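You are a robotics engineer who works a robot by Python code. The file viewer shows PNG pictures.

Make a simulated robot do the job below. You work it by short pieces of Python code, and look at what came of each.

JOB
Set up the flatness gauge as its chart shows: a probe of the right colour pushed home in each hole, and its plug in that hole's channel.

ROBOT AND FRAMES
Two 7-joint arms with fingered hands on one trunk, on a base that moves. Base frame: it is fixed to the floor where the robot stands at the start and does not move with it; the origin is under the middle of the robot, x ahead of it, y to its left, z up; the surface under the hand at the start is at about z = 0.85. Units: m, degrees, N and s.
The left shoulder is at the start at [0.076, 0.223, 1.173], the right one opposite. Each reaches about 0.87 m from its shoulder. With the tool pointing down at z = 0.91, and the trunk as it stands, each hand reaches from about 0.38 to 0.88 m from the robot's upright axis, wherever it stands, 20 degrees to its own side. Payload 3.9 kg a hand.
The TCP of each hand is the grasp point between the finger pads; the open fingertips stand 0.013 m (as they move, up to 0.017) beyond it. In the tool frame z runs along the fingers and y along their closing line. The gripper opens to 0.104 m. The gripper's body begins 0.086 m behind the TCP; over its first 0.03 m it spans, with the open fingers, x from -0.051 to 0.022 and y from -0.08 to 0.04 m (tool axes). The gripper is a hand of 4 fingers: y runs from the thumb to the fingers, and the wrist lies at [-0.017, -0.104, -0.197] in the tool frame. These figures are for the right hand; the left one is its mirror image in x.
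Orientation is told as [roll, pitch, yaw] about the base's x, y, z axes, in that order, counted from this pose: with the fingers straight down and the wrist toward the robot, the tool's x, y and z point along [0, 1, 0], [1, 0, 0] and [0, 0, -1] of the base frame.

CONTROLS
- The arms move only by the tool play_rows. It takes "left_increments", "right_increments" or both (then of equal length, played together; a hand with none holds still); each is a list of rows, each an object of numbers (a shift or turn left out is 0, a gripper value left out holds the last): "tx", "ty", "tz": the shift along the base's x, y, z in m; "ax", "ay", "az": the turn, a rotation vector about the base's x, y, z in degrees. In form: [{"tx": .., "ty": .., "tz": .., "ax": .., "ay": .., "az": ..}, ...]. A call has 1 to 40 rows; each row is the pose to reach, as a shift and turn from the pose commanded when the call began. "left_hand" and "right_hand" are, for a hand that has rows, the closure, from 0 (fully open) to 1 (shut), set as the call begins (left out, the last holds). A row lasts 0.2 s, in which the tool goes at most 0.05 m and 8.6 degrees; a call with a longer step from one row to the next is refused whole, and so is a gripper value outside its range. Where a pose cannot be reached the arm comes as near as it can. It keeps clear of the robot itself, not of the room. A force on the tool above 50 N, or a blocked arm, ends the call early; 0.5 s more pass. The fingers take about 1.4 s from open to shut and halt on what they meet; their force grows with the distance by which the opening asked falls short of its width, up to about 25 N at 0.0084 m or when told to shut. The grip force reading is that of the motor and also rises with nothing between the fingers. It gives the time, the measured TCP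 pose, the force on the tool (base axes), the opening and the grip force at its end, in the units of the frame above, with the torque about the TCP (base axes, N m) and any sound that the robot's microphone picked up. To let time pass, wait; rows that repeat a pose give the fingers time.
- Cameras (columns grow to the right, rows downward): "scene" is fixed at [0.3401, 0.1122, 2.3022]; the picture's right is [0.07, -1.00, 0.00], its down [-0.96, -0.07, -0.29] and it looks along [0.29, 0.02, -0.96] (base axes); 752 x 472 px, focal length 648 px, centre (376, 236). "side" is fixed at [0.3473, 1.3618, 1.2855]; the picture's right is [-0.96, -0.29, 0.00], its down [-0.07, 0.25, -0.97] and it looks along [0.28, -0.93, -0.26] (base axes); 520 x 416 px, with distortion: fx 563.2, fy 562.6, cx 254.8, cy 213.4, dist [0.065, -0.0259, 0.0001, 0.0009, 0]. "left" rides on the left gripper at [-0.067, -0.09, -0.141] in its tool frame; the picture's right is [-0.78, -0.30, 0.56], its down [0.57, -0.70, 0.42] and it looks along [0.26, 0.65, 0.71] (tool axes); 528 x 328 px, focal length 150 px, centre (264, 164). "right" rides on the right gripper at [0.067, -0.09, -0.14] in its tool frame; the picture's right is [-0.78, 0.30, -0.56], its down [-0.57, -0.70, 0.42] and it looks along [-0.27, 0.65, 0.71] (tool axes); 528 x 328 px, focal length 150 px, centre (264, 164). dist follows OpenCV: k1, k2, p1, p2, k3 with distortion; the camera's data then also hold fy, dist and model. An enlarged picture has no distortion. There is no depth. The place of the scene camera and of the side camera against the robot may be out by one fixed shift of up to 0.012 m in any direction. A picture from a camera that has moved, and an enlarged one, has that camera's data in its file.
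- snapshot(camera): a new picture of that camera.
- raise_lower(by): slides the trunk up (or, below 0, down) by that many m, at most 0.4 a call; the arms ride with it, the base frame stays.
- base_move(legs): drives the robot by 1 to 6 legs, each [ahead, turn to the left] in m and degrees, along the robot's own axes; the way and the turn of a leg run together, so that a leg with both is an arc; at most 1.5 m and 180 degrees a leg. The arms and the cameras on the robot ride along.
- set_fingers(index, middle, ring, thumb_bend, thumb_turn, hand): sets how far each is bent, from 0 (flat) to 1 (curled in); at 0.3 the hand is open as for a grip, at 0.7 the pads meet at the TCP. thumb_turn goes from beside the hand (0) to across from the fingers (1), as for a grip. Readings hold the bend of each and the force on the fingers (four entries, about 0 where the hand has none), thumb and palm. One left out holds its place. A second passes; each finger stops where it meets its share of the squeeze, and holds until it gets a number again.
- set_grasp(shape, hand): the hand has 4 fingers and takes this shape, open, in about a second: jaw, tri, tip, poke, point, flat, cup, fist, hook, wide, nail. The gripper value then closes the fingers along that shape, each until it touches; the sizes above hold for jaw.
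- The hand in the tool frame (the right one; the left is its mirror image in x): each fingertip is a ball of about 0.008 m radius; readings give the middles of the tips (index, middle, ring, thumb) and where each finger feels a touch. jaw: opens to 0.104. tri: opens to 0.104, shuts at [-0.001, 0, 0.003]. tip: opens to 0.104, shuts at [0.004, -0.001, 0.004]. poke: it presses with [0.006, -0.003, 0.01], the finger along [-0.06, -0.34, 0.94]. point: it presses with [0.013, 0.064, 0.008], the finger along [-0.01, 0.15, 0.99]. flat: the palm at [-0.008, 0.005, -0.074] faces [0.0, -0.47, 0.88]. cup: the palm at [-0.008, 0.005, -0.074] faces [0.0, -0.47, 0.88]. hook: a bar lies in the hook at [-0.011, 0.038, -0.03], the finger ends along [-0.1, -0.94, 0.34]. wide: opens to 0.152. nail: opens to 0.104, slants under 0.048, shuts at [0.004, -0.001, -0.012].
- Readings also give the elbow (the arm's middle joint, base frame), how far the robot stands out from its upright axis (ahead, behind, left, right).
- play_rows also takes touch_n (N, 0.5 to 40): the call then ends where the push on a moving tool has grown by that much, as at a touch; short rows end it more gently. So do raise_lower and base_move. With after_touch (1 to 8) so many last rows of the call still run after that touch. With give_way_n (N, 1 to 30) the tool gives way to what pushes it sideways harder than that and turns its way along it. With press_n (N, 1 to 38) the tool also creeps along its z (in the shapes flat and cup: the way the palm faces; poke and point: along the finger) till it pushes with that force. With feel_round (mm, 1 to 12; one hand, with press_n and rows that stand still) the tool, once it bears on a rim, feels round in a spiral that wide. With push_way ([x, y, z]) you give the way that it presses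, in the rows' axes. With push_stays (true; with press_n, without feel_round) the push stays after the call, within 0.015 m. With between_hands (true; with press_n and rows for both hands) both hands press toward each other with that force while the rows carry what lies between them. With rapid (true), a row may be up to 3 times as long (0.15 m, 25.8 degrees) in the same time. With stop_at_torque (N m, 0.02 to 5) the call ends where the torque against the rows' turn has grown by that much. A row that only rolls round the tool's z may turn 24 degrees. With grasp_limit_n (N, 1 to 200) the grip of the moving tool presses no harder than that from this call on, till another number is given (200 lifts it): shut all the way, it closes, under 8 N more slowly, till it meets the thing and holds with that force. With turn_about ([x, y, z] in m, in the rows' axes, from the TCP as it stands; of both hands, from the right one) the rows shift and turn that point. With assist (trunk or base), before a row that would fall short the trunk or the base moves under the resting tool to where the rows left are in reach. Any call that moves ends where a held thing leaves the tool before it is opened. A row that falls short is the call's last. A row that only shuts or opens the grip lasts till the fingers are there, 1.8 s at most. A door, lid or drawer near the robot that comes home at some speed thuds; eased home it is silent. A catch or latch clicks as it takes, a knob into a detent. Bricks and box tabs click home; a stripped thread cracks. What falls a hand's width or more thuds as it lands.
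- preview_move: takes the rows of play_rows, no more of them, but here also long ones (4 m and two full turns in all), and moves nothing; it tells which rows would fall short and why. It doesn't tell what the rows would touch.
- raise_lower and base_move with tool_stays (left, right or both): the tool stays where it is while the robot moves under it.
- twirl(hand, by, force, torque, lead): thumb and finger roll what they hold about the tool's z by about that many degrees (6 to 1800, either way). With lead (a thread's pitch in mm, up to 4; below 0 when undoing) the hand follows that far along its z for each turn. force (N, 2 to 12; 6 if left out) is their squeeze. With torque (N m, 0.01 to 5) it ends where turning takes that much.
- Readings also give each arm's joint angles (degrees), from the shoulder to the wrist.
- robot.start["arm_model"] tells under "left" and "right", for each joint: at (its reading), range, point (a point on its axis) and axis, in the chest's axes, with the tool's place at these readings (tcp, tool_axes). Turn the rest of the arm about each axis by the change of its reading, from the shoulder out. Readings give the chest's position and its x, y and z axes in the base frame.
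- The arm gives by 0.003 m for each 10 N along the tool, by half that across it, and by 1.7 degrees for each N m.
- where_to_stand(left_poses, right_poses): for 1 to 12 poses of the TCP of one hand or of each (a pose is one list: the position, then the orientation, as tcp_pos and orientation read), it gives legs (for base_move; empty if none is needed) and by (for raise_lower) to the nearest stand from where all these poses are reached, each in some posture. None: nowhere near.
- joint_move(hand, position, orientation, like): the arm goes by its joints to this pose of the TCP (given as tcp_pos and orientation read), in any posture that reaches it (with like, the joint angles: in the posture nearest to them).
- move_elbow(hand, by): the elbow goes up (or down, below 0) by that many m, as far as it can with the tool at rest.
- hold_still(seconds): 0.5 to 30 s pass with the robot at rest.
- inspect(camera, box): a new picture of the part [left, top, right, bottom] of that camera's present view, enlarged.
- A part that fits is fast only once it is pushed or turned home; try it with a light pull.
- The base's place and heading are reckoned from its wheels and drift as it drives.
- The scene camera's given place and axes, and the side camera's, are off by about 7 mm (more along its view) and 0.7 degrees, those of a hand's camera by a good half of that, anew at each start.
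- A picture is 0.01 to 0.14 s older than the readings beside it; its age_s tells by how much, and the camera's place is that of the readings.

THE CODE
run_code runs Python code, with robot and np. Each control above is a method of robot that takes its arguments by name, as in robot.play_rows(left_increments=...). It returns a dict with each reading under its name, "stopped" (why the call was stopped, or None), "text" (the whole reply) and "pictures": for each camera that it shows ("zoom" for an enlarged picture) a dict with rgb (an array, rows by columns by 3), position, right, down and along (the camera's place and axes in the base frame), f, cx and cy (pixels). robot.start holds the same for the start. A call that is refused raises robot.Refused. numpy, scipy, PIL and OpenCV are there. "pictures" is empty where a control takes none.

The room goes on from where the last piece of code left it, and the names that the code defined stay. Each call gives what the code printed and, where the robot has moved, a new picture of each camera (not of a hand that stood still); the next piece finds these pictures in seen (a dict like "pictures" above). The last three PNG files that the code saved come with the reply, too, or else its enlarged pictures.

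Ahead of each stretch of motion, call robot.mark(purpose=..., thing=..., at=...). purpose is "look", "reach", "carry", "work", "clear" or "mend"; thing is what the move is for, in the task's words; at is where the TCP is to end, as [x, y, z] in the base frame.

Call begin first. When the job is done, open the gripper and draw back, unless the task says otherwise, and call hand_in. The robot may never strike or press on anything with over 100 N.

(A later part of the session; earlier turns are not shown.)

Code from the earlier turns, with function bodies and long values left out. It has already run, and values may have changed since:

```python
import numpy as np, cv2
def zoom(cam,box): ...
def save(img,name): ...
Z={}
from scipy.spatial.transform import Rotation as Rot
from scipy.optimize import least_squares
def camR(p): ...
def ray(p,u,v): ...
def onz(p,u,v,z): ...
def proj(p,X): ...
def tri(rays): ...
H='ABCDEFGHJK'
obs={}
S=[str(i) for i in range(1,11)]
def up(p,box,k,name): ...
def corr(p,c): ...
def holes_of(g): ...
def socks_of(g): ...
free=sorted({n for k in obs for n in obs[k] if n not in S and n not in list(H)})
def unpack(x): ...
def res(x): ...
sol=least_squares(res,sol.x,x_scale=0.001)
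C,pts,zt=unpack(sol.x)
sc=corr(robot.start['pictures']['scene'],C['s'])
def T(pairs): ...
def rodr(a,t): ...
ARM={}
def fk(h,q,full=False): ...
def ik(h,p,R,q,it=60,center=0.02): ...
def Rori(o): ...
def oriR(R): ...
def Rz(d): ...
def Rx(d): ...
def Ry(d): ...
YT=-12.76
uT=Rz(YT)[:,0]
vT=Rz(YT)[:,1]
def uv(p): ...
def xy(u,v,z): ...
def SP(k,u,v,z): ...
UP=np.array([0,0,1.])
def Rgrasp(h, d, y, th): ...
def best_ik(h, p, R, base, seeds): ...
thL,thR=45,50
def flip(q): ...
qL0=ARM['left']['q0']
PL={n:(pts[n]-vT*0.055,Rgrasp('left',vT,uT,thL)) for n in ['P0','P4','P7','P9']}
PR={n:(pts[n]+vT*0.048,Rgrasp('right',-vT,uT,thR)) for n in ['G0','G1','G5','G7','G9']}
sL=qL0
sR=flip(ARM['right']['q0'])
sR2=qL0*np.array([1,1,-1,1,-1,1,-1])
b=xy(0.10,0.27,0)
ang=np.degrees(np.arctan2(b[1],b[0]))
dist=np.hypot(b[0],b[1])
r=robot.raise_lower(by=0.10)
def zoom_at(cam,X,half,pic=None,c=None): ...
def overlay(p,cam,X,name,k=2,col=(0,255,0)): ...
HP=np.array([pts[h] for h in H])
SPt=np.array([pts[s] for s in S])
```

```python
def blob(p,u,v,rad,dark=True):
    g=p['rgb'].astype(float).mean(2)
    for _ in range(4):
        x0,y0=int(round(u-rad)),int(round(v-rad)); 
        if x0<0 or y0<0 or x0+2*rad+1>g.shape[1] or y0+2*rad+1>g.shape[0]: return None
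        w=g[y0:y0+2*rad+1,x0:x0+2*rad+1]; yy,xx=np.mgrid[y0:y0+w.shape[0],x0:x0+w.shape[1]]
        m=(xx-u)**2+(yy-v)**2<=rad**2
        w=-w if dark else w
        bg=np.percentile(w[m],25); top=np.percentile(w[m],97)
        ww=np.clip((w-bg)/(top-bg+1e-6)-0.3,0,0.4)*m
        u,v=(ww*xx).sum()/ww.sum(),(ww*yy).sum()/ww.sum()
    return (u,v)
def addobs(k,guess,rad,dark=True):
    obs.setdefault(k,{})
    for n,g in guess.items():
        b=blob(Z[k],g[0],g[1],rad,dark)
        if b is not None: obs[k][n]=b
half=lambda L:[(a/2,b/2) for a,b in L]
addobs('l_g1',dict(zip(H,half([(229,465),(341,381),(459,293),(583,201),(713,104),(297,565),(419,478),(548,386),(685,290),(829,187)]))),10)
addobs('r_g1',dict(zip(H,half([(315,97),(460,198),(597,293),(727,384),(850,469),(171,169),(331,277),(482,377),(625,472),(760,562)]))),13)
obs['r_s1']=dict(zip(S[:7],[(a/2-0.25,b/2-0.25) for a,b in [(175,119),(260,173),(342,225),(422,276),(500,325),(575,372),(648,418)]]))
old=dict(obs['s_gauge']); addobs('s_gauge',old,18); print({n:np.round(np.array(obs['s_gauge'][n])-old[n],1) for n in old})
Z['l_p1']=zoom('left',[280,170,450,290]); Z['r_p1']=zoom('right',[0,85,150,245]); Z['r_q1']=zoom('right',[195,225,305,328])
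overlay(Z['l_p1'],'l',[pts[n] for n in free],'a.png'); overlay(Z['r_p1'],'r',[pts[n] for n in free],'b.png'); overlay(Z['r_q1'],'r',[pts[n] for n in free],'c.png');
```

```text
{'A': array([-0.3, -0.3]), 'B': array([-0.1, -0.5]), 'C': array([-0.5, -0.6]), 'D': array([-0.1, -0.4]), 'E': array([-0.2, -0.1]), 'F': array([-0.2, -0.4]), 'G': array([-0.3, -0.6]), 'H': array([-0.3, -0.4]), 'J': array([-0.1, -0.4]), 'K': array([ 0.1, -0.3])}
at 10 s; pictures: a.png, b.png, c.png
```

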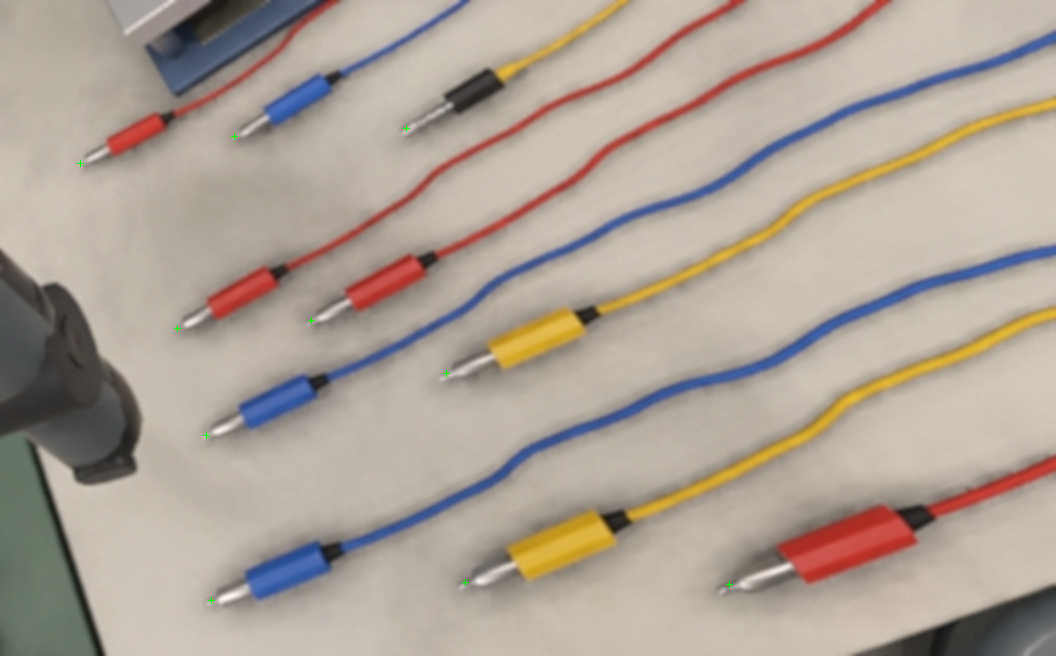

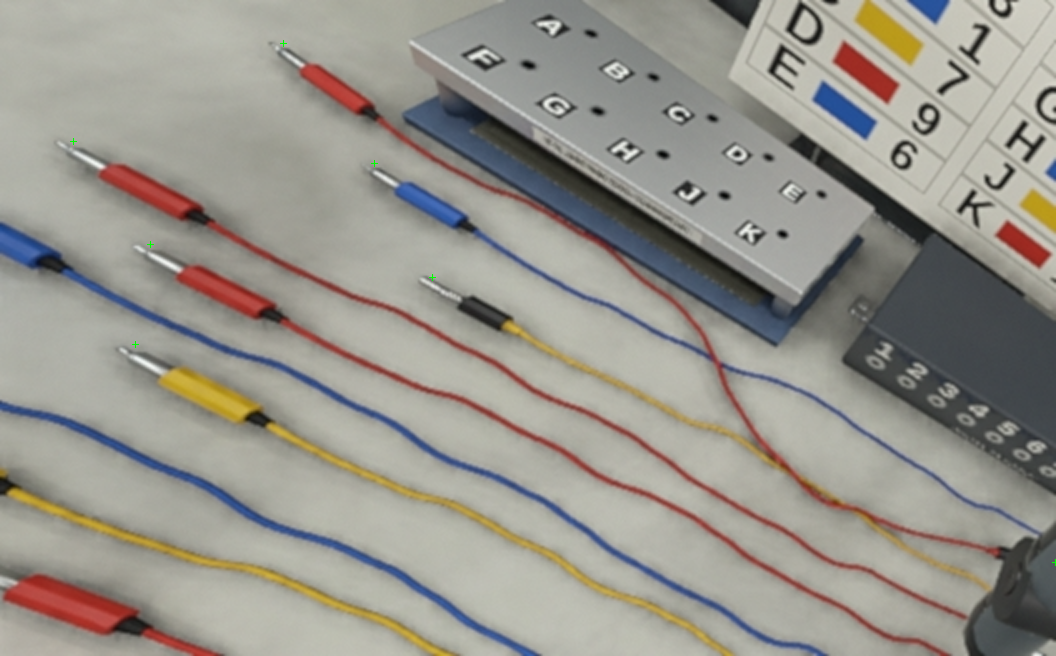

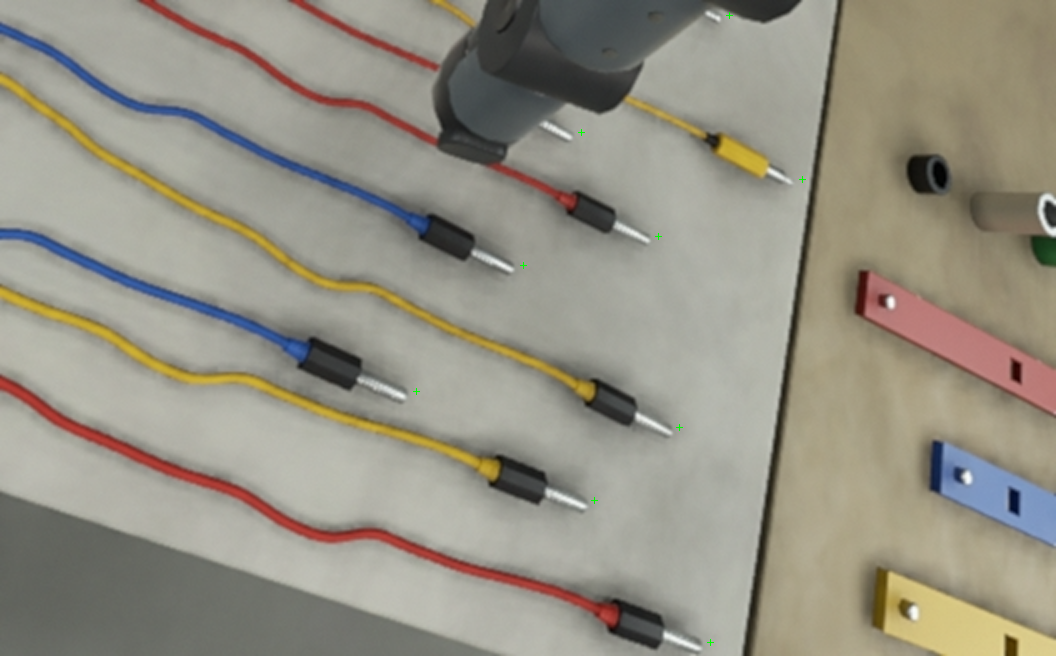

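```python
def hv(d): return {n:(a/2-0.25,b/2-0.25) for n,(a,b) in d.items()}
obs['l_p1']=hv({'G2':(403,132),'P6':(440,379),'P8':(460,587),'P9':(719,592),'P7':(206,604)})
obs['r_p1']=hv({'P0':(269,44),'P1':(363,167),'G2':(420,279),'P3':(57,143),'P4':(135,246),'P6':(117,348)})
obs['r_q1']=hv({'G4':(649,241),'G5':(513,270),'G6':(671,433),'G7':(406,398),'G8':(586,508),'G9':(700,648),'G3':(571,137)})
GRP={}
for k in obs:
    if k[0] in 'lr': GRP[k]=k[0]+('1' if k[-1]=='1' else '0')
def wcorr(q,w,about):
    R=Rot.from_rotvec(w[3:6]).as_matrix(); o=dict(q)
    o['position']=R@(q['position']-about)+about+w[:3]
    for a in ('right','down','along'): o[a]=R@q[a]
    return o
BA={}
def run_ba(verbose=True,extra=None):
    global C,pts,zt,W,sol
    groups=sorted(set(GRP.values())); nf=36+2*len(free)
    def up(x):
        Cc,pp,z=unpack(x); dr=x[nf:nf+3]; Ww={g:x[nf+3+6*i:nf+9+6*i] for i,g in enumerate(groups)}
        return Cc,pp,z,dr,Ww
    def cam(k,Cc,dr,Ww):
        q=corr(Z[k],Cc[k[0]])
        if k in GRP:
            q=wcorr(q,Ww[GRP[k]],q['position'])
        if k[0] in 'sd' or GRP[k][1:]=='0':
            q=wcorr(q,np.array([dr[0],dr[1],0,0,0,dr[2]]),np.zeros(3))
        return q
    def rs(x):
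        Cc,pp,z,dr,Ww=up(x); r=[]
        for k in obs:
            q=cam(k,Cc,dr,Ww); ns=list(obs[k])
            sg=np.array([0.5 if (n in S or n in list(H)) else 1.2 for n in ns])[:,None]
            r.append(((proj(q,np.array([pp[n] for n in ns]))-np.array([obs[k][n] for n in ns]))/sg).ravel())
        for c in 'sd': r+=[Cc[c][:3]/0.008,Cc[c][3:]/np.radians(0.5)]
        for c in 'lr': r+=[Cc[c][:3]/0.003,Cc[c][3:]/np.radians(0.3)]
        for g in groups: r+=[Ww[g][:3]/0.0009,Ww[g][3:]/np.radians(0.09)]
        r+=[dr/np.array([0.01,0.01,0.02]),[(z-0.85)/0.01]]
        if extra: r+=extra(Cc,pp,z,dr)
        return np.concatenate(r)
    x0=np.zeros(nf+3+6*len(groups)); x0[:nf]=sol.x[:nf]
    if 'dr' in BA: x0[nf:nf+3]=BA['dr']
    sol=least_squares(rs,x0,x_scale=0.001)
    C,pts,zt,dr,W=up(sol.x); BA['dr']=dr; BA['cam']=lambda k:cam(k,C,dr,W)
    cov=np.linalg.inv(sol.jac.T@sol.jac)
    if verbose:
        print('cost',sol.cost,len(sol.fun),'zt',zt,'drift',dr[:2],np.degrees(dr[2]))
        for c in C: print(c,C[c][:3]*1000,np.degrees(C[c][3:]))
        for g in W: print(' ',g,W[g][:3]*1000,np.degrees(W[g][3:]))
        print('holes',sol.x[24:30],np.degrees(sol.x[27]),'socks',sol.x[30:35],np.degrees(sol.x[33]))
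        print('sd',np.sqrt(np.diag(cov))[24:36])
def fix(p,c):
    # corrected camera for a picture taken at the present stand
    q=corr(p,C[c])
    if c in 'sd':
        dr=BA['dr']; q=wcorr(q,np.array([dr[0],dr[1],0,0,0,dr[2]]),np.zeros(3))
    return q
run_ba()
for k in obs:
    q=BA['cam'](k); e=[np.linalg.norm(proj(q,pts[n])-uv_) for n,uv_ in obs[k].items()]
    if max(e)>1.5: print(k,np.round(e,1))
```

```text
cost 50.2344281662516 404 zt 0.8493529205137855 drift [-0.003   0.0052] -0.137950167694518
s [-2.9498 -2.6031 14.5284] [0.063  0.403  0.9288]
d [ 0.3895  2.7603 -2.742 ] [-0.2586 -0.4134  0.0695]
l [-0.5337 -1.8373  4.0004] [ 0.0543 -0.0481 -0.1596]
r [ 1.812   2.3167 -5.5279] [ 0.0317 -0.1693 -0.3094]
  l0 [ 0.4955  0.1693 -0.3494] [ 0.0351 -0.0236 -0.0534]
  l1 [-0.1597 -0.0948  0.1893] [-0.0382  0.0235  0.0629]
  r0 [-0.5842 -0.2097 -0.4353] [0.0364 0.0431 0.0916]
  r1 [0.1836 0.0528 0.7921] [-0.0489 -0.0178 -0.0636]
holes [ 0.9793  0.376   0.9292 -0.2255  0.0518  0.0578] -12.918561778905387 socks [ 0.8171  0.0744  0.8887 -0.2258  0.0329] -12.93784250718307
sd [0.0029 0.0025 0.0029 0.0032 0.0002 0.0003 0.0027 0.0027 0.003  0.0032 0.0002 0.0031]
r_gauge [0.6 1.1 0.  0.5 0.5 0.2 0.3 0.2 0.3 0.5 1.  1.8 0.9]
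d_plug [1.6 1.  0.5 0.6 0.5 0.2 0.2]
at 10 s; pictures: none, as the robot has not moved
```

```python
from scipy.spatial import ConvexHull
CN={'scene':'s','side':'d','left':'l','right':'r'}
def zoom_at(cam,X,half=5,pic=None):
    p=pic if pic is not None else robot.snapshot(camera=cam)['pictures'][cam]
    q=fix(p,CN[cam])
    u=proj(q,np.array(X)).reshape(-1,2); Hh,W_=p['rgb'].shape[:2]
    lo=u.min(0)-half; hi=u.max(0)+half; cen=(lo+hi)/2; w=min(W_,max(hi[0]-lo[0],(hi[1]-lo[1])*W_/Hh,W_/6)); h=w*Hh/W_
    x0=np.clip(cen[0]-w/2,0,W_-w); y0=np.clip(cen[1]-h/2,0,Hh-h)
    z=zoom(cam,[round(x0),round(y0),round(x0+w),round(y0+h)]); z['cam']=CN[cam]; return z
DIM={'P':dict(w=0.0144,L=0.0414,tip=0.027),'G':dict(w=0.0128,L=0.0287,tip=0.0287)}
def prism(kind,c,d,y):
    D=DIM[kind]; d=d/np.linalg.norm(d); y=y-d*(y@d); y=y/np.linalg.norm(y); n=np.cross(d,y); r=D['w']/2/np.cos(np.pi/8)
    a=np.radians(22.5+45*np.arange(8)); ring=r*(np.cos(a)[:,None]*y+np.sin(a)[:,None]*n)
    return np.vstack([c+ring+d*D['L']/2,c+ring-d*D['L']/2])
def score(rgb,col):
    f=rgb.astype(float); R_,G_,B_=f[...,0],f[...,1],f[...,2]
    if col=='r': return (R_-(G_+B_)/2)/120
    if col=='b': return (B_-(R_+G_)/2)/110
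    if col=='y': return ((R_+G_)/2-B_)/140
    if col=='k': return (135-f.max(2))/85*(np.abs(R_-B_)<35)
def hull_dist(uvp,P):
    eq=ConvexHull(uvp).equations; return (P@eq[:,:2].T+eq[:,2]).max(1)
def contour_pts(p,col,q,V,margin):
    s=cv2.resize(score(p['rgb'],col),None,fx=3,fy=3,interpolation=cv2.INTER_LINEAR)
    m=cv2.morphologyEx((s>0.5).astype(np.uint8),cv2.MORPH_CLOSE,np.ones((9,9),np.uint8))
    cs,_=cv2.findContours(m,cv2.RETR_EXTERNAL,cv2.CHAIN_APPROX_NONE)
    P=(np.vstack([c[:,0] for c in cs])+0.5)/3-0.5
    return P[np.abs(hull_dist(proj(q,V),P))<margin]
def fit_table(p,kind,col,c0,yaw0,cam='s'):
    q=fix(p,cam); z=zt+DIM[kind]['w']/2
    def V(x): 
        d=Rz(x[2]*1000)[:,0]; return prism(kind,np.array([x[0],x[1],z]),d,np.cross(UP,d))
    x=np.array([c0[0],c0[1],yaw0/1000])
    for mg in (14,6,3):
        P=contour_pts(p,col,q,V(x),mg)
        s=least_squares(lambda x:hull_dist(proj(q,V(x)),P),x,x_scale=0.001,loss='cauchy',f_scale=max(mg/5,0.7)); x=s.x
    return np.array([x[0],x[1],z]),x[2]*1000,V(x),np.median(np.abs(s.fun))
def draw_part(im,q,kind,c,d,y,k=1,col=(0,255,0)):
    u=proj(q,prism(kind,c,d,y)); hl=u[ConvexHull(u).vertices]
    cv2.polylines(im,[np.round(((hl+0.5)*k-0.5)*16).astype(np.int32)],True,col,1,cv2.LINE_AA,4)
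    t=(proj(q,c+d*(DIM[kind]['L']/2+DIM[kind]['tip']))+0.5)*k-0.5
    cv2.drawMarker(im,(int(round(t[0])),int(round(t[1]))),col,cv2.MARKER_CROSS,7,1)
COL='rbyrrbybyr'
YT=-12.93; uT=Rz(YT)[:,0]; vT=Rz(YT)[:,1]
PART={}; tiles=[]
def locate(n,p=None,c0=None,yaw0=None):
    kind=n[0]; left=(kind=='P')!=(n[1]=='2')
    if yaw0 is None: yaw0=PART[n][1] if n in PART else (YT+90 if left else YT-90)
    if c0 is None: c0=PART[n][0] if n in PART else pts[n]-Rz(yaw0)[:,0]*(DIM[kind]['L']/2+DIM[kind]['tip'])
    if p is None: p=zoom_at('scene',[c0],5,seen['scene'])
    c,yaw,V,e=fit_table(p,kind,COL[int(n[1])] if kind=='P' else 'k',c0,yaw)if False else fit_table(p,kind,COL[int(n[1])] if kind=='P' else 'k',c0,yaw0)
    PART[n]=(c,yaw); q=fix(p,'s'); im=p['rgb'].copy(); d=Rz(yaw)[:,0]; draw_part(im,q,kind,c,d,np.cross(UP,d))
    u=np.round(proj(q,c)).astype(int); im=cv2.copyMakeBorder(im,70,70,140,140,cv2.BORDER_CONSTANT)
    print(n,c,'uv',uv(c),'yaw %.1f rel %.1f res %.2f'%(yaw,yaw-YT,e))
    return im[u[1]:u[1]+140,u[0]:u[0]+280]
for i in range(10): tiles.append(locate('P%d'%i))
tiles.append(locate('G0',Z['s_plug1'],yaw0=-86)); tiles.append(locate('G1',Z['s_plug1'])); tiles.append(locate('G2'))
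for n in ['G5','G7','G8','G9']: tiles.append(locate(n))
while len(tiles)%4: tiles.append(tiles[0]*0)
save(np.vstack([np.hstack(tiles[i:i+4]) for i in range(0,len(tiles),4)]),'a.png')
```

```text
P0 [0.8839 0.4882 0.8566] uv [0.7522 0.6736 0.8566] yaw 77.7 rel 90.6 res 0.76
P1 [0.8258 0.4004 0.8566] uv [0.7153 0.575  0.8566] yaw 76.8 rel 89.8 res 0.13
P2 [ 0.6243 -0.2963  0.8566] uv [ 0.6747 -0.1491  0.8566] yaw -102.5 rel -89.5 res 0.11
P3 [0.7665 0.5033 0.8566] uv [0.6345 0.662  0.8566] yaw 71.6 rel 84.5 res 0.85
P4 [0.7218 0.442  0.8566] uv [0.6046 0.5923 0.8566] yaw 71.7 rel 84.6 res 0.77
P5 [0.7171 0.5263 0.8566] uv [0.5812 0.6734 0.8566] yaw 75.9 rel 88.8 res 0.13
P6 [0.6632 0.4107 0.8566] uv [0.5545 0.5487 0.8566] yaw 69.7 rel 82.6 res 0.82
P7 [0.6618 0.575  0.8566] uv [0.5164 0.7085 0.8566] yaw 75.8 rel 88.7 res 0.13
P8 [0.6053 0.4687 0.8566] uv [0.4851 0.5922 0.8566] yaw 72.3 rel 85.3 res 0.74
P9 [0.5558 0.3897 0.8566] uv [0.4545 0.5042 0.8566] yaw 72.2 rel 85.1 res 0.76
G0 [ 0.6949 -0.1071  0.8558] uv [0.7012 0.0512 0.8558] yaw -88.3 rel -75.3 res 0.50
G1 [ 0.7091 -0.2347  0.8558] uv [ 0.7436 -0.07    0.8558] yaw -99.9 rel -86.9 res 0.19
G2 [0.7601 0.3351 0.8558] uv [0.6658 0.4966 0.8558] yaw 77.8 rel 90.7 res 0.50
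G5 [ 0.5572 -0.1005  0.8558] uv [0.5656 0.0268 0.8558] yaw -104.2 rel -91.2 res 0.49
G7 [ 0.5017 -0.052   0.8558] uv [0.5006 0.0616 0.8558] yaw -104.3 rel -91.4 res 0.17
G8 [ 0.4622 -0.162   0.8558] uv [ 0.4867 -0.0545  0.8558] yaw -102.9 rel -90.0 res 0.15
G9 [ 0.4094 -0.2391  0.8558] uv [ 0.4525 -0.1414  0.8558] yaw -103.2 rel -90.3 res 0.23
at 10 s; pictures: a.png
```

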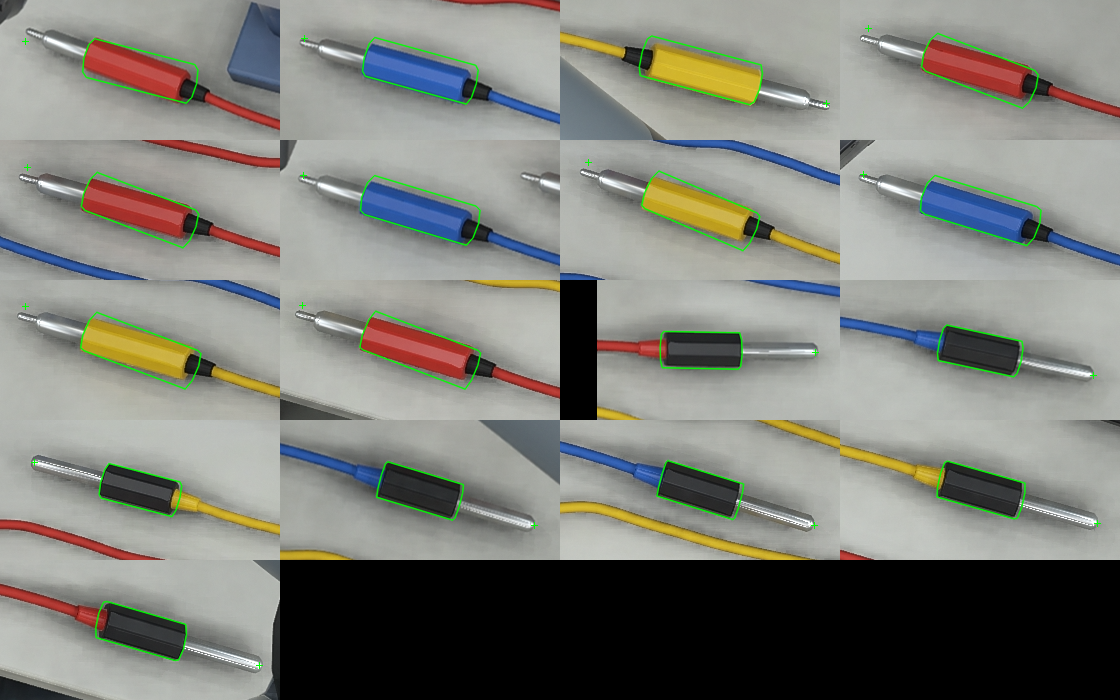

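```python
def fit_dims(n,p=None):
    kind=n[0]; c0,yaw0=PART[n]; col=COL[int(n[1])] if kind=='P' else 'k'
    if p is None: p=zoom_at('scene',[c0],5,seen['scene'])
    q=fix(p,'s'); keep=dict(DIM[kind])
    def V(x):
        DIM[kind]['w']=x[3];DIM[kind]['L']=x[4]
        d=Rz(x[2]*1000)[:,0]; return prism(kind,np.array([x[0],x[1],zt+x[3]/2]),d,np.cross(UP,d))
    x=np.array([c0[0],c0[1],yaw0/1000,keep['w'],keep['L']])
    for mg in (14,6,3):
        P=contour_pts(p,col,q,V(x),mg)
        s=least_squares(lambda x:hull_dist(proj(q,V(x)),P),x,x_scale=0.001,loss='cauchy',f_scale=max(mg/5,0.7)); x=s.x
    DIM[kind].update(keep); print(n,x[2]*1000-YT,x[3:]*1000,np.median(np.abs(s.fun)))
for n in ['P0','P1','P2','P3','P6','P7','G2','G5','G8']: fit_dims(n)
```

```text
P0 85.02816658668888 [11.9432 39.0596] 0.1023285474428377
P1 89.72245829858633 [11.6954 37.9481] 0.1126112233422134
P2 -89.4319366938771 [12.2965 37.9492] 0.10114470221802208
P3 90.01864276480347 [11.9006 38.8342] 0.1004228317149014
P6 87.69180430038529 [12.0491 37.9398] 0.10282400298339667
P7 88.63989422141503 [11.8973 47.6198] 0.09806737603748417
G2 90.5458255717347 [12.4211 27.5054] 0.14349371490776264
G5 -91.29516126843305 [12.962  33.0994] 0.20486940305271162
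G8 -90.0227236272489 [12.8592 26.0514] 0.14585141429804338
at 10 s; pictures: 065_zoom.png, 066_zoom.png, 067_zoom.png
```

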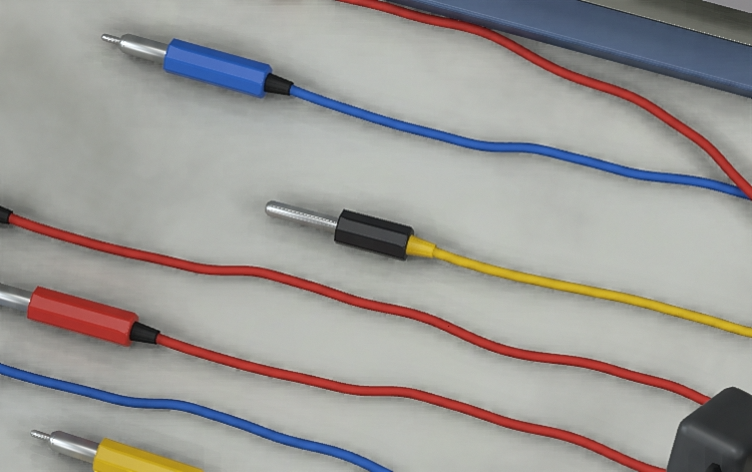

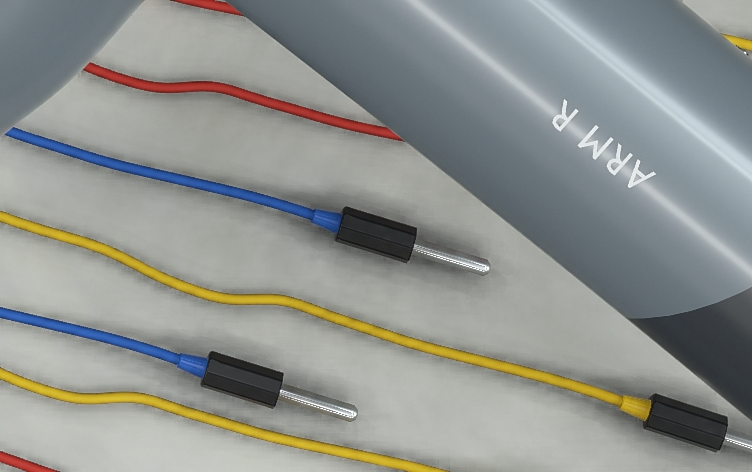

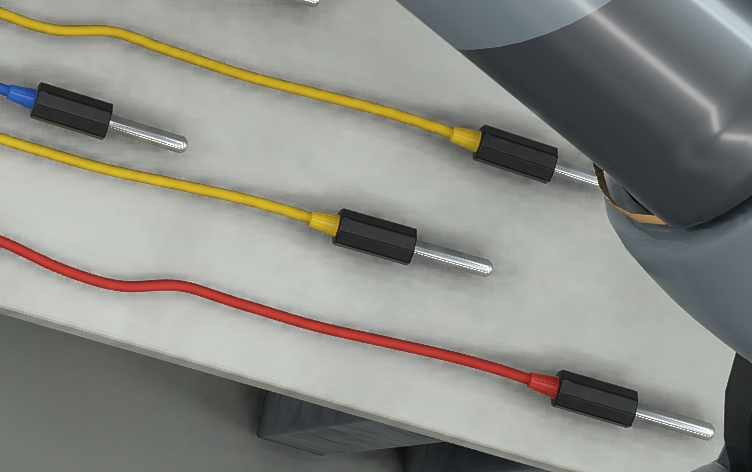

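```python
DIM={'P':dict(w=0.0121,L=0.0385,tip=0.0275),'G':dict(w=0.0125,L=0.0275,tip=0.029)}
tiles=[]
for n in ['P0','P1','P2','P3','P4','P5','P6','P7','P8','P9','G2','G5','G6','G7','G8','G9']: tiles.append(locate(n))
tiles.append(locate('G0',Z['s_plug1'])); tiles.append(locate('G1',Z['s_plug1']))
while len(tiles)%4: tiles.append(tiles[0]*0)
save(np.vstack([np.hstack(tiles[i:i+4]) for i in range(0,len(tiles),4)]),'a.png')
r=robot.set_grasp(shape='tip',hand='left'); r=robot.set_grasp(shape='tip',hand='right'); last=r
for k in r:
    if 'bend' in k or 'fingertips' in k or 'width' in k: print(k,r[k])
base=(0.1539,0.2457,-13.8,1.2725)
c,yaw=PART['G0']; d=Rz(yaw)[:,0]
Rg=Rgrasp('right',d,np.cross(UP,d),thR); pg=c+UP*0.13
qc=np.radians(r['right_joint angles'])
for s in (sR,sR2,qL0*np.array([1,1,1,1,1,1,1])):
    q,e,m=best_ik('right',pg,Rg,base,[s])[0]; print(np.degrees(q),e,m)
    for t in np.linspace(0,1,9):
        p,R,P,AX=fk('right',qc+(q-qc)*t,True); w=lambda p:Rz(base[2])@p+np.array([base[0],base[1],base[3]])
        print('   ',uv(w(p)),'elbow',uv(w(P[3])))
print(r['left_joint angles'],fk('left',np.radians(r['left_joint angles']))[0])
```

```text
P0 [0.8846 0.4904 0.8554] uv [0.7524 0.6759 0.8554] yaw 72.1 rel 85.0 res 0.24
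P1 [0.825  0.4025 0.8554] uv [0.714  0.5769 0.8554] yaw 76.8 rel 89.7 res 0.55
P2 [ 0.623  -0.298   0.8554] uv [ 0.6739 -0.151   0.8554] yaw -102.4 rel -89.5 res 0.29
P3 [0.7676 0.5053 0.8554] uv [0.635  0.6643 0.8554] yaw 77.1 rel 90.0 res 0.28
P4 [0.7228 0.444  0.8554] uv [0.6051 0.5945 0.8554] yaw 77.1 rel 90.0 res 0.26
P5 [0.7164 0.5287 0.8554] uv [0.58   0.6756 0.8554] yaw 75.8 rel 88.7 res 0.44
P6 [0.6642 0.4127 0.8554] uv [0.555  0.5508 0.8554] yaw 74.8 rel 87.7 res 0.13
P7 [0.6612 0.5774 0.8554] uv [0.5153 0.7107 0.8554] yaw 75.7 rel 88.7 res 0.27
P8 [0.6062 0.4707 0.8554] uv [0.4855 0.5944 0.8554] yaw 77.1 rel 90.1 res 0.10
P9 [0.5567 0.3918 0.8554] uv [0.4549 0.5064 0.8554] yaw 76.8 rel 89.7 res 0.19
G2 [0.7603 0.3357 0.8556] uv [0.666  0.4973 0.8556] yaw 77.6 rel 90.5 res 0.17
G5 [ 0.5573 -0.1002  0.8556] uv [0.5656 0.0271 0.8556] yaw -104.3 rel -91.4 res 0.72
G6 [ 0.4943 -0.2131  0.8556] uv [ 0.5294 -0.097   0.8556] yaw -105.2 rel -92.3 res 0.53
G7 [ 0.5019 -0.0514  0.8556] uv [0.5006 0.0622 0.8556] yaw -104.3 rel -91.4 res 0.53
G8 [ 0.4623 -0.1616  0.8556] uv [ 0.4867 -0.054   0.8556] yaw -102.9 rel -90.0 res 0.50
G9 [ 0.4092 -0.2397  0.8556] uv [ 0.4525 -0.1421  0.8556] yaw -103.1 rel -90.2 res 0.61
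G0 [ 0.6951 -0.1077  0.8556] uv [0.7016 0.0506 0.8556] yaw -88.3 rel -75.4 res 0.34
G1 [ 0.7092 -0.2342  0.8556] uv [ 0.7437 -0.0695  0.8556] yaw -99.9 rel -87.0 res 0.35
left_grip_width 0.098
left_bend [0.32, 0.93, 0.95, 0.3, 0.98]
left_fingertips [[-0.012, 0.0583, 0.0029], [0.0113, -0.0029, -0.0447], [0.0303, -0.0067, -0.054], [-0.0002, -0.0595, 0.0004]]
right_grip_width 0.0981
right_bend [0.32, 0.92, 0.92, 0.3, 0.98]
right_fingertips [[0.0123, 0.0578, 0.0034], [-0.0108, -0.0036, -0.0446], [-0.0297, -0.0067, -0.0479], [-0.0001, -0.0603, 0.0009]]
[ 62.8126  54.9216 -88.3827 109.1638  12.7389 -87.1465  52.4153] 1.749522842742919e-16 27.853511333122444
    [0.5962 0.2169 1.2629] elbow [ 0.4113 -0.1131  1.3514]
    [0.5672 0.3153 1.2453] elbow [ 0.4137 -0.1147  1.3354]
    [0.5473 0.3865 1.2734] elbow [ 0.4149 -0.1165  1.3192]
    [0.5714 0.4147 1.3191] elbow [ 0.4149 -0.1185  1.3027]
    [0.6413 0.3953 1.3378] elbow [ 0.4137 -0.1207  1.2862]
    [0.7244 0.3345 1.2988] elbow [ 0.4113 -0.1229  1.2697]
    [0.7766 0.2459 1.2046] elbow [ 0.4077 -0.1253  1.2534]
    [0.7692 0.1461 1.0868] elbow [ 0.4029 -0.1278  1.2372]
    [0.7016 0.0506 0.9856] elbow [ 0.397  -0.1303  1.2215]
[ 18.9314  15.7073 -31.8776  98.9738 -30.5579 -81.4765   3.4392] 1.9757993091529392e-16 33.523466517192446
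    [0.5962 0.2169 1.2629] elbow [ 0.4113 -0.1131  1.3514]
    [0.5756 0.3292 1.2527] elbow [ 0.4246 -0.1041  1.307 ]
    [0.5563 0.4059 1.2971] elbow [ 0.4295 -0.0948  1.2593]
    [0.5735 0.4241 1.3684] elbow [ 0.4253 -0.0846  1.2103]
    [0.6365 0.3798 1.4165] elbow [ 0.4121 -0.0731  1.1622]
    [0.7206 0.2899 1.3974] elbow [ 0.3904 -0.06    1.1167]
    [0.781  0.1854 1.2983] elbow [ 0.361  -0.0449  1.0758]
    [0.7788 0.0985 1.1444] elbow [ 0.3253 -0.0275  1.0411]
    [0.7016 0.0506 0.9856] elbow [ 0.2848 -0.0078  1.0138]
[ 41.5691  46.2541 -63.8582 105.7653  -1.5084 -89.6028  34.8255] 3.067826785271358e-16 25.397215364060237
    [0.5962 0.2169 1.2629] elbow [ 0.4113 -0.1131  1.3514]
    [0.573  0.3175 1.2494] elbow [ 0.4157 -0.1144  1.3239]
    [0.5571 0.3877 1.286 ] elbow [ 0.4171 -0.1159  1.2956]
    [0.5823 0.4081 1.3429] elbow [ 0.4153 -0.1173  1.2669]
    [0.6518 0.3756 1.3725] elbow [ 0.4103 -0.1185  1.2382]
    [0.735  0.3027 1.3394] elbow [ 0.4021 -0.1195  1.2098]
    [0.7874 0.211  1.2415] elbow [ 0.3906 -0.1201  1.1822]
    [0.7773 0.122  1.1089] elbow [ 0.3761 -0.1202  1.1556]
    [0.7016 0.0506 0.9856] elbow [ 0.3586 -0.1198  1.1305]
[17.3, 62.9, 16.5, 129.9, 64.4, -102.7, 32.8] [ 0.4917  0.3546 -0.055 ]
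at 11 s; pictures: scene, right, left, side, a.png
```

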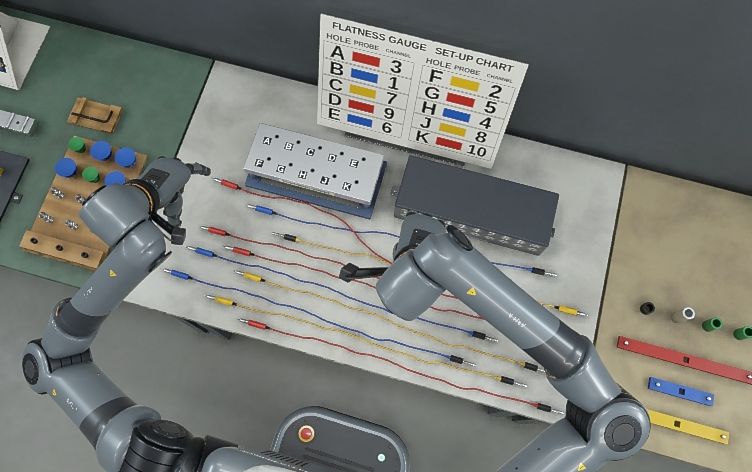

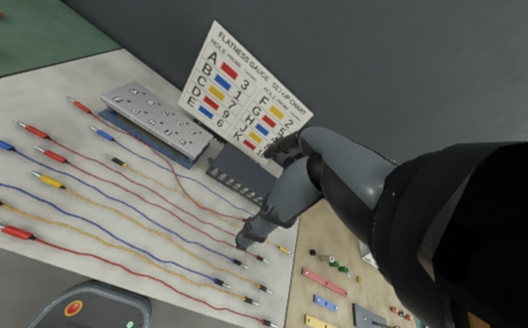

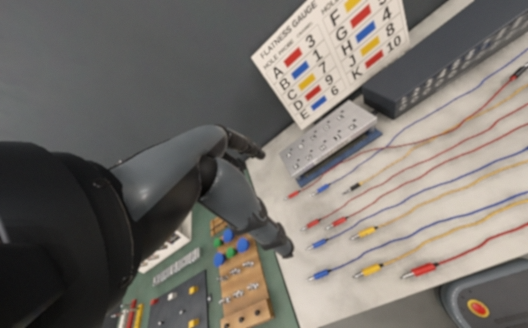

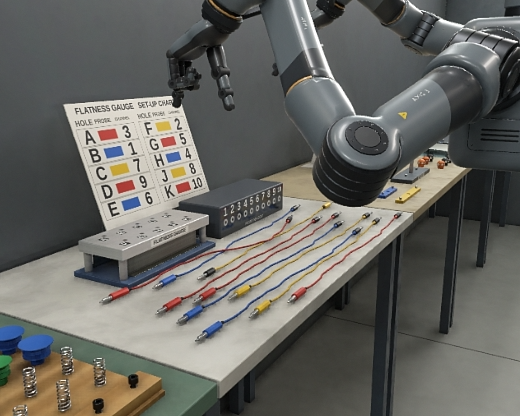

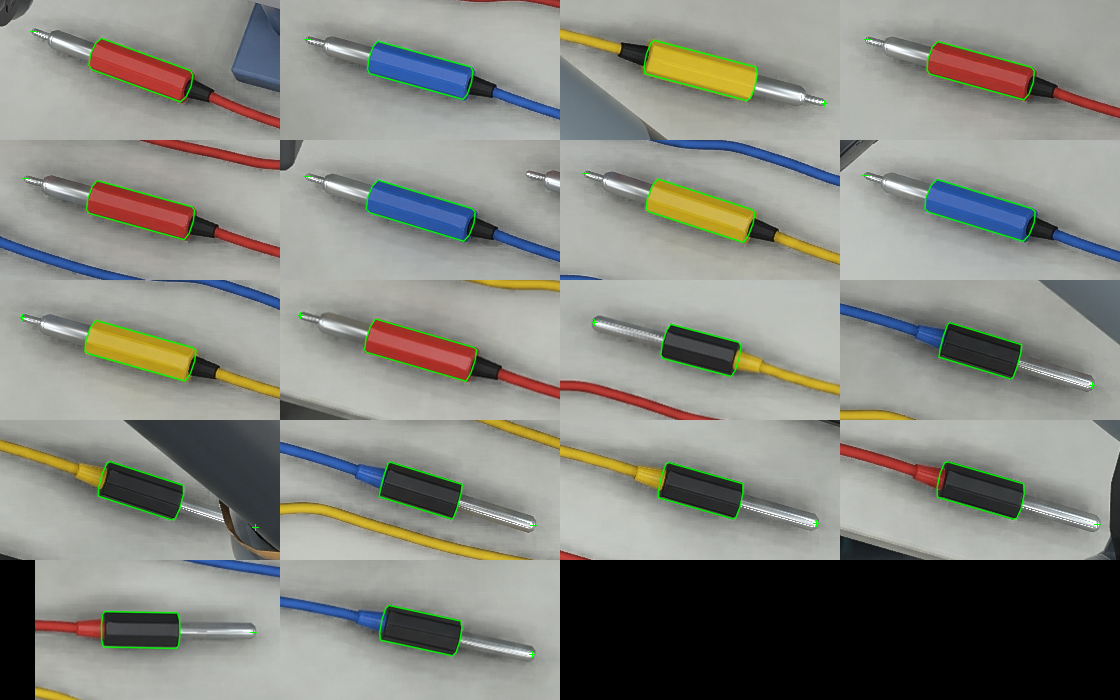

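```python
pL=np.array(last['left_tcp_pos']); RL=Rori(last['left_orientation'])
z=zoom_at('side',[pL+RL@np.array([0,0,-0.04])],55,seen['side']); Z['d_tip0']=z
q=fix(z,'d'); im=cv2.resize(z['rgb'],None,fx=2,fy=2,interpolation=cv2.INTER_CUBIC)
for t in last['left_fingertips']:
    X=pL+RL@np.array(t); u=(proj(q,X)+0.5)*2-0.5; rad=2*z['f']*0.008/((X-q['position'])@q['along'])
    cv2.circle(im,(int(u[0]),int(u[1])),int(rad),(0,255,0),1)
for yy in np.arange(-0.06,0.081,0.02):
    for zz in np.arange(-0.1,0.021,0.02):
        u=(proj(q,pL+RL@np.array([0.035,yy,zz]))+0.5)*2-0.5; cv2.drawMarker(im,(int(u[0]),int(u[1])),(255,255,0) if abs(yy)>1e-6 and abs(zz)>1e-6 else (255,0,0),cv2.MARKER_CROSS,7,1)
save(im,'a.png')
z=zoom_at('scene',[pL+RL@np.array([0,0,-0.04])],30,seen['scene']); Z['s_tip0']=z
q=fix(z,'s'); im=z['rgb'].copy()
for t in last['left_fingertips']:
    X=pL+RL@np.array(t); u=proj(q,X); rad=z['f']*0.008/((X-q['position'])@q['along'])
    cv2.circle(im,(int(u[0]),int(u[1])),int(rad),(0,255,0),1)
save(im,'b.png')
```

```text
at 11 s; pictures: a.png, b.png
```

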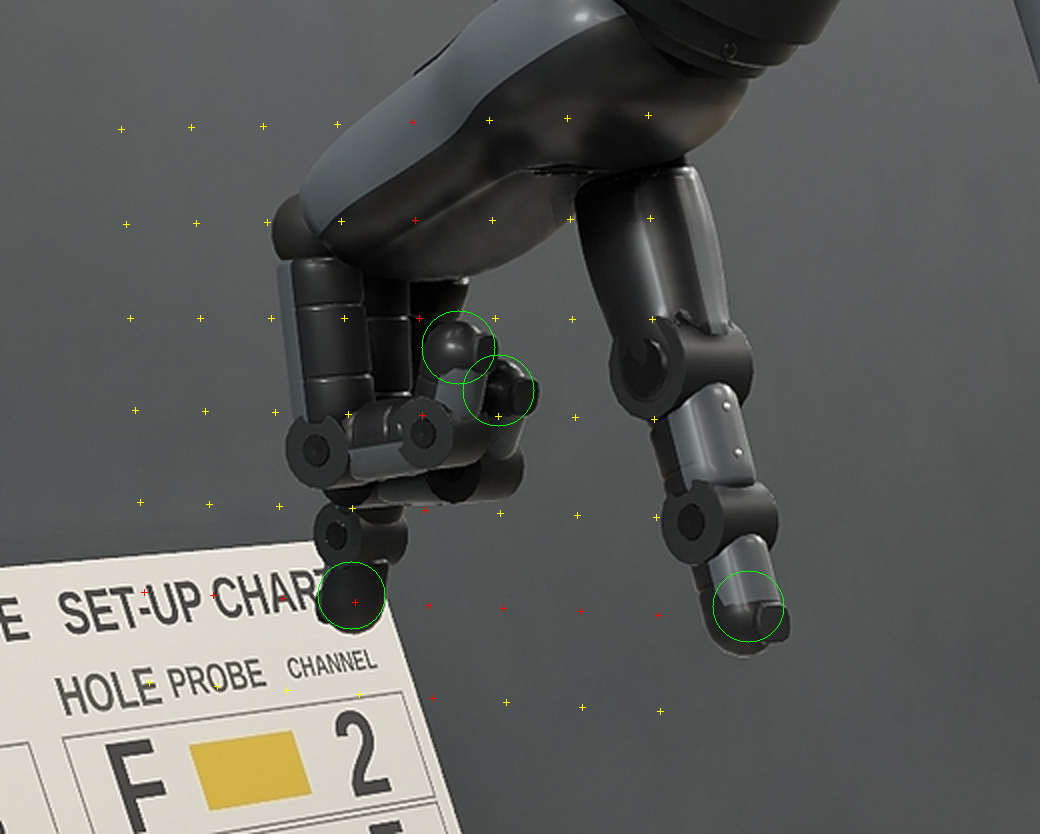

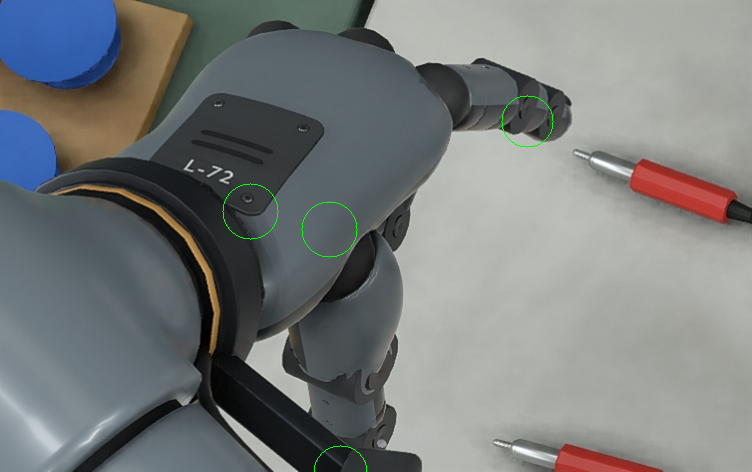

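```python
from scipy.ndimage import gaussian_filter1d
from scipy.spatial.transform import Slerp
SG={'left':-1,'right':1}
TIPS={h:(np.array([SG[h]*0.0077,0.0135,0.0047]),np.array([0,-0.0145,0.0032])) for h in SG}
TH=45
def gframe(h):
    i,t=TIPS[h]; o=(i+t)/2; y=(i-t)/np.linalg.norm(i-t); a=np.radians(TH)
    d=np.array([-SG[h]*np.cos(a),0,np.sin(a)]); d-=y*(d@y); d/=np.linalg.norm(d)
    return o,np.stack([d,y,np.cross(d,y)],1)
def tcp_for(h,pin,d,y):
    # TCP pose that has the pinch point at pin, the part's axis along d, closing line along y
    d=d/np.linalg.norm(d); y=y-d*(y@d); y=y/np.linalg.norm(y); o,G=gframe(h)
    R=np.stack([d,y,np.cross(d,y)],1)@G.T; return np.asarray(pin)-R@o,R
def pinch_of(h,pose=None):
    p,R=pose if pose is not None else CMD[h]; o,G=gframe(h); F=R@G; return p+R@o,F[:,0],F[:,1]
def meas(h,r=None):
    r=r or last; return np.array(r[h+'_tcp_pos']),Rori(r[h+'_orientation'])
def dense(start,wps,dt=0.02):
    P=[start[0]];Q=[Rot.from_matrix(start[1]).as_quat()]; cur=start
    for w in wps:
        p,R=w[0],w[1]; v=w[2] if len(w)>2 else 0.19; om=w[3] if len(w)>3 else 36
        ang=np.degrees(Rot.from_matrix(R@cur[1].T).magnitude()); n=max(1,int(np.ceil(max(np.linalg.norm(p-cur[0])/v,ang/om)/dt)))
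        s=np.arange(1,n+1)/n; sl=Slerp([0,1],Rot.from_matrix(np.stack([cur[1],R])))
        for si,qq in zip(s,sl(s).as_quat()):
            P.append(cur[0]+(p-cur[0])*si); Q.append(qq if qq@Q[-1]>0 else -qq)
        cur=(p,R)
    return np.hstack([np.array(P),np.array(Q)])
def plan(paths,sig=0.12,hold=0):
    D={h:dense(CMD[h],w) for h,w in paths.items()}; N=max(len(d) for d in D.values()); pad=int(round(2*sig/0.02)); out={}
    nr=int(np.ceil((N-1+2*pad)/10))
    for h,d in D.items():
        t=np.linspace(0,len(d)-1,N); d=np.stack([np.interp(t,np.arange(len(d)),d[:,j]) for j in range(7)],1)
        e=np.vstack([np.repeat(d[:1],pad,0),d,np.repeat(d[-1:],pad,0)])
        if sig>0: e=gaussian_filter1d(e,sig/0.02,axis=0,mode='nearest',truncate=2.0)
        t=np.linspace(0,len(e)-1,nr+1)[1:]; e=np.stack([np.interp(t,np.arange(len(e)),e[:,j]) for j in range(7)],1); e[-1]=d[-1]
        out[h]=[(x[:3],Rot.from_quat(x[3:]).as_matrix()) for x in e]; out[h]+=[out[h][-1]]*hold
    return out
def torows(h,poses):
    p0,R0_=CMD[h]; rows=[]
    for p,R in poses:
        t=p-p0; a=np.degrees(Rot.from_matrix(R@R0_.T).as_rotvec())
        rows.append(dict(zip(['tx','ty','tz','ax','ay','az'],[round(float(v),5) for v in t]+[round(float(v),3) for v in a])))
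    return rows
LOG=[]
def brief(r,hs=('left','right')):
    print('t',r['time_s'],'stopped:',r['stopped'],'|',[l for l in r['text'].split('\n') if ':' not in l.split(' ')[0] and not l.startswith(('left_','right_','trunk travel','robot x','stands out','chest','at '))],{k:r[k] for k in r if 'sound' in k})
    for h in hs:
        p,R=meas(h,r); e=p-CMD[h][0]; a=np.degrees(Rot.from_matrix(R@CMD[h][1].T).as_rotvec())
        print(' ',h,'pinch uv',uv(pinch_of(h,(p,R))[0]),'err mm',np.round(uv(e)*1000,1),np.round(a,1),'F',np.round(uv(np.array(r[h+'_wrist_force'])),1),'w',r[h+'_grip_width'],'gf',r[h+'_finger_force'],'q',np.round(r[h+'_joint angles']).astype(int))
def preview(paths,**kw):
    pl=plan(paths,**kw); return robot.preview_move(**{h+'_increments':torows(h,pl[h]) for h in pl})['text']
def play(pl,grip=None,quiet=False,**kw):
    global last
    args={h+'_increments':torows(h,pl[h]) for h in pl}
    for h,g in (grip or {}).items(): args[h+'_hand']=float(g)
    r=robot.play_rows(**args,**kw); last=r
    for h in pl:
        if r['stopped'] or 'press_n' in kw or 'give_way_n' in kw: CMD[h]=meas(h,r)
        else: CMD[h]=pl[h][-1]
    LOG.append((dict(CMD),{k:v for k,v in r.items() if k!='pictures'}))
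    if not quiet: brief(r,list(pl))
    return r
def go(paths,grip=None,sig=0.12,hold=0,**kw): return play(plan(paths,sig,hold),grip,**kw)
def mark(purpose,thing,p): robot.mark(purpose=purpose,thing=thing,at=[round(float(v),4) for v in p])
GOFF={'P':-0.006,'G':-0.003}   # pinch place along the body, from its middle
def pick_pose(h,n,dz):
    c,yaw=PART[n]; d=Rz(yaw)[:,0]; y=np.cross(UP,d); y=y if y@uT>0 else -y
    pin=c+d*GOFF[n[0]]; pin[2]=zt+0.008+dz
    return tcp_for(h,pin,d,y)
CMD={h:meas(h) for h in SG}
p,R=pick_pose('right','G0',0.13)
q,e,m=best_ik('right',p,R,base,[qL0])[0]; print(np.degrees(q),e,m,oriR(R))
mark('reach','plug of the first red lead',pick_pose('right','G0',0)[0])
r=robot.joint_move(hand='right',position=[float(v) for v in p],orientation=[float(v) for v in oriR(R)],like=[float(v) for v in np.degrees(q)])
last=r; CMD['right']=(p,R); brief(r)
paths={'left':[pick_pose('left','P0',0.10),pick_pose('left','P0',0.025)+(0.12,)],'right':[pick_pose('right','G0',0.025)]}
print(preview(paths))
```

```text
[ 36.9086  43.3012 -60.6742 105.2424 -12.3259 -91.6503  47.1786] 3.3709711847474614e-16 23.349737171892887 [-45.     -13.0798  -7.0025]
t 15.8 stopped: None | [] {}
  left pinch uv [0.5911 0.6161 1.2119] err mm [0.  0.  0.1] [0. 0. 0.] F [-0.5  0.3  0.2] w 0.098 gf 0.1 q [  17   63   16  130   64 -103   33]
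  right pinch uv [0.7003 0.0549 0.9871] err mm [-0.5  1.4 -0.2] [0.1 0.1 0. ] F [-0.4 -0.3 -0.4] w 0.0979 gf 0.0 q [ 35  41 -58 104 -14 -91  44]
every row is in reach
left fingertips at the last pose, as now bent (base frame): [[0.938, 0.468, 0.891], [0.866, 0.462, 0.926], [0.859, 0.47, 0.945], [0.824, 0.494, 0.874]]
right fingertips at the last pose, as now bent (base frame): [[0.753, -0.105, 0.891], [0.684, -0.079, 0.926], [0.676, -0.085, 0.944], [0.636, -0.098, 0.874]]
at 16 s; pictures: scene, right, side
```

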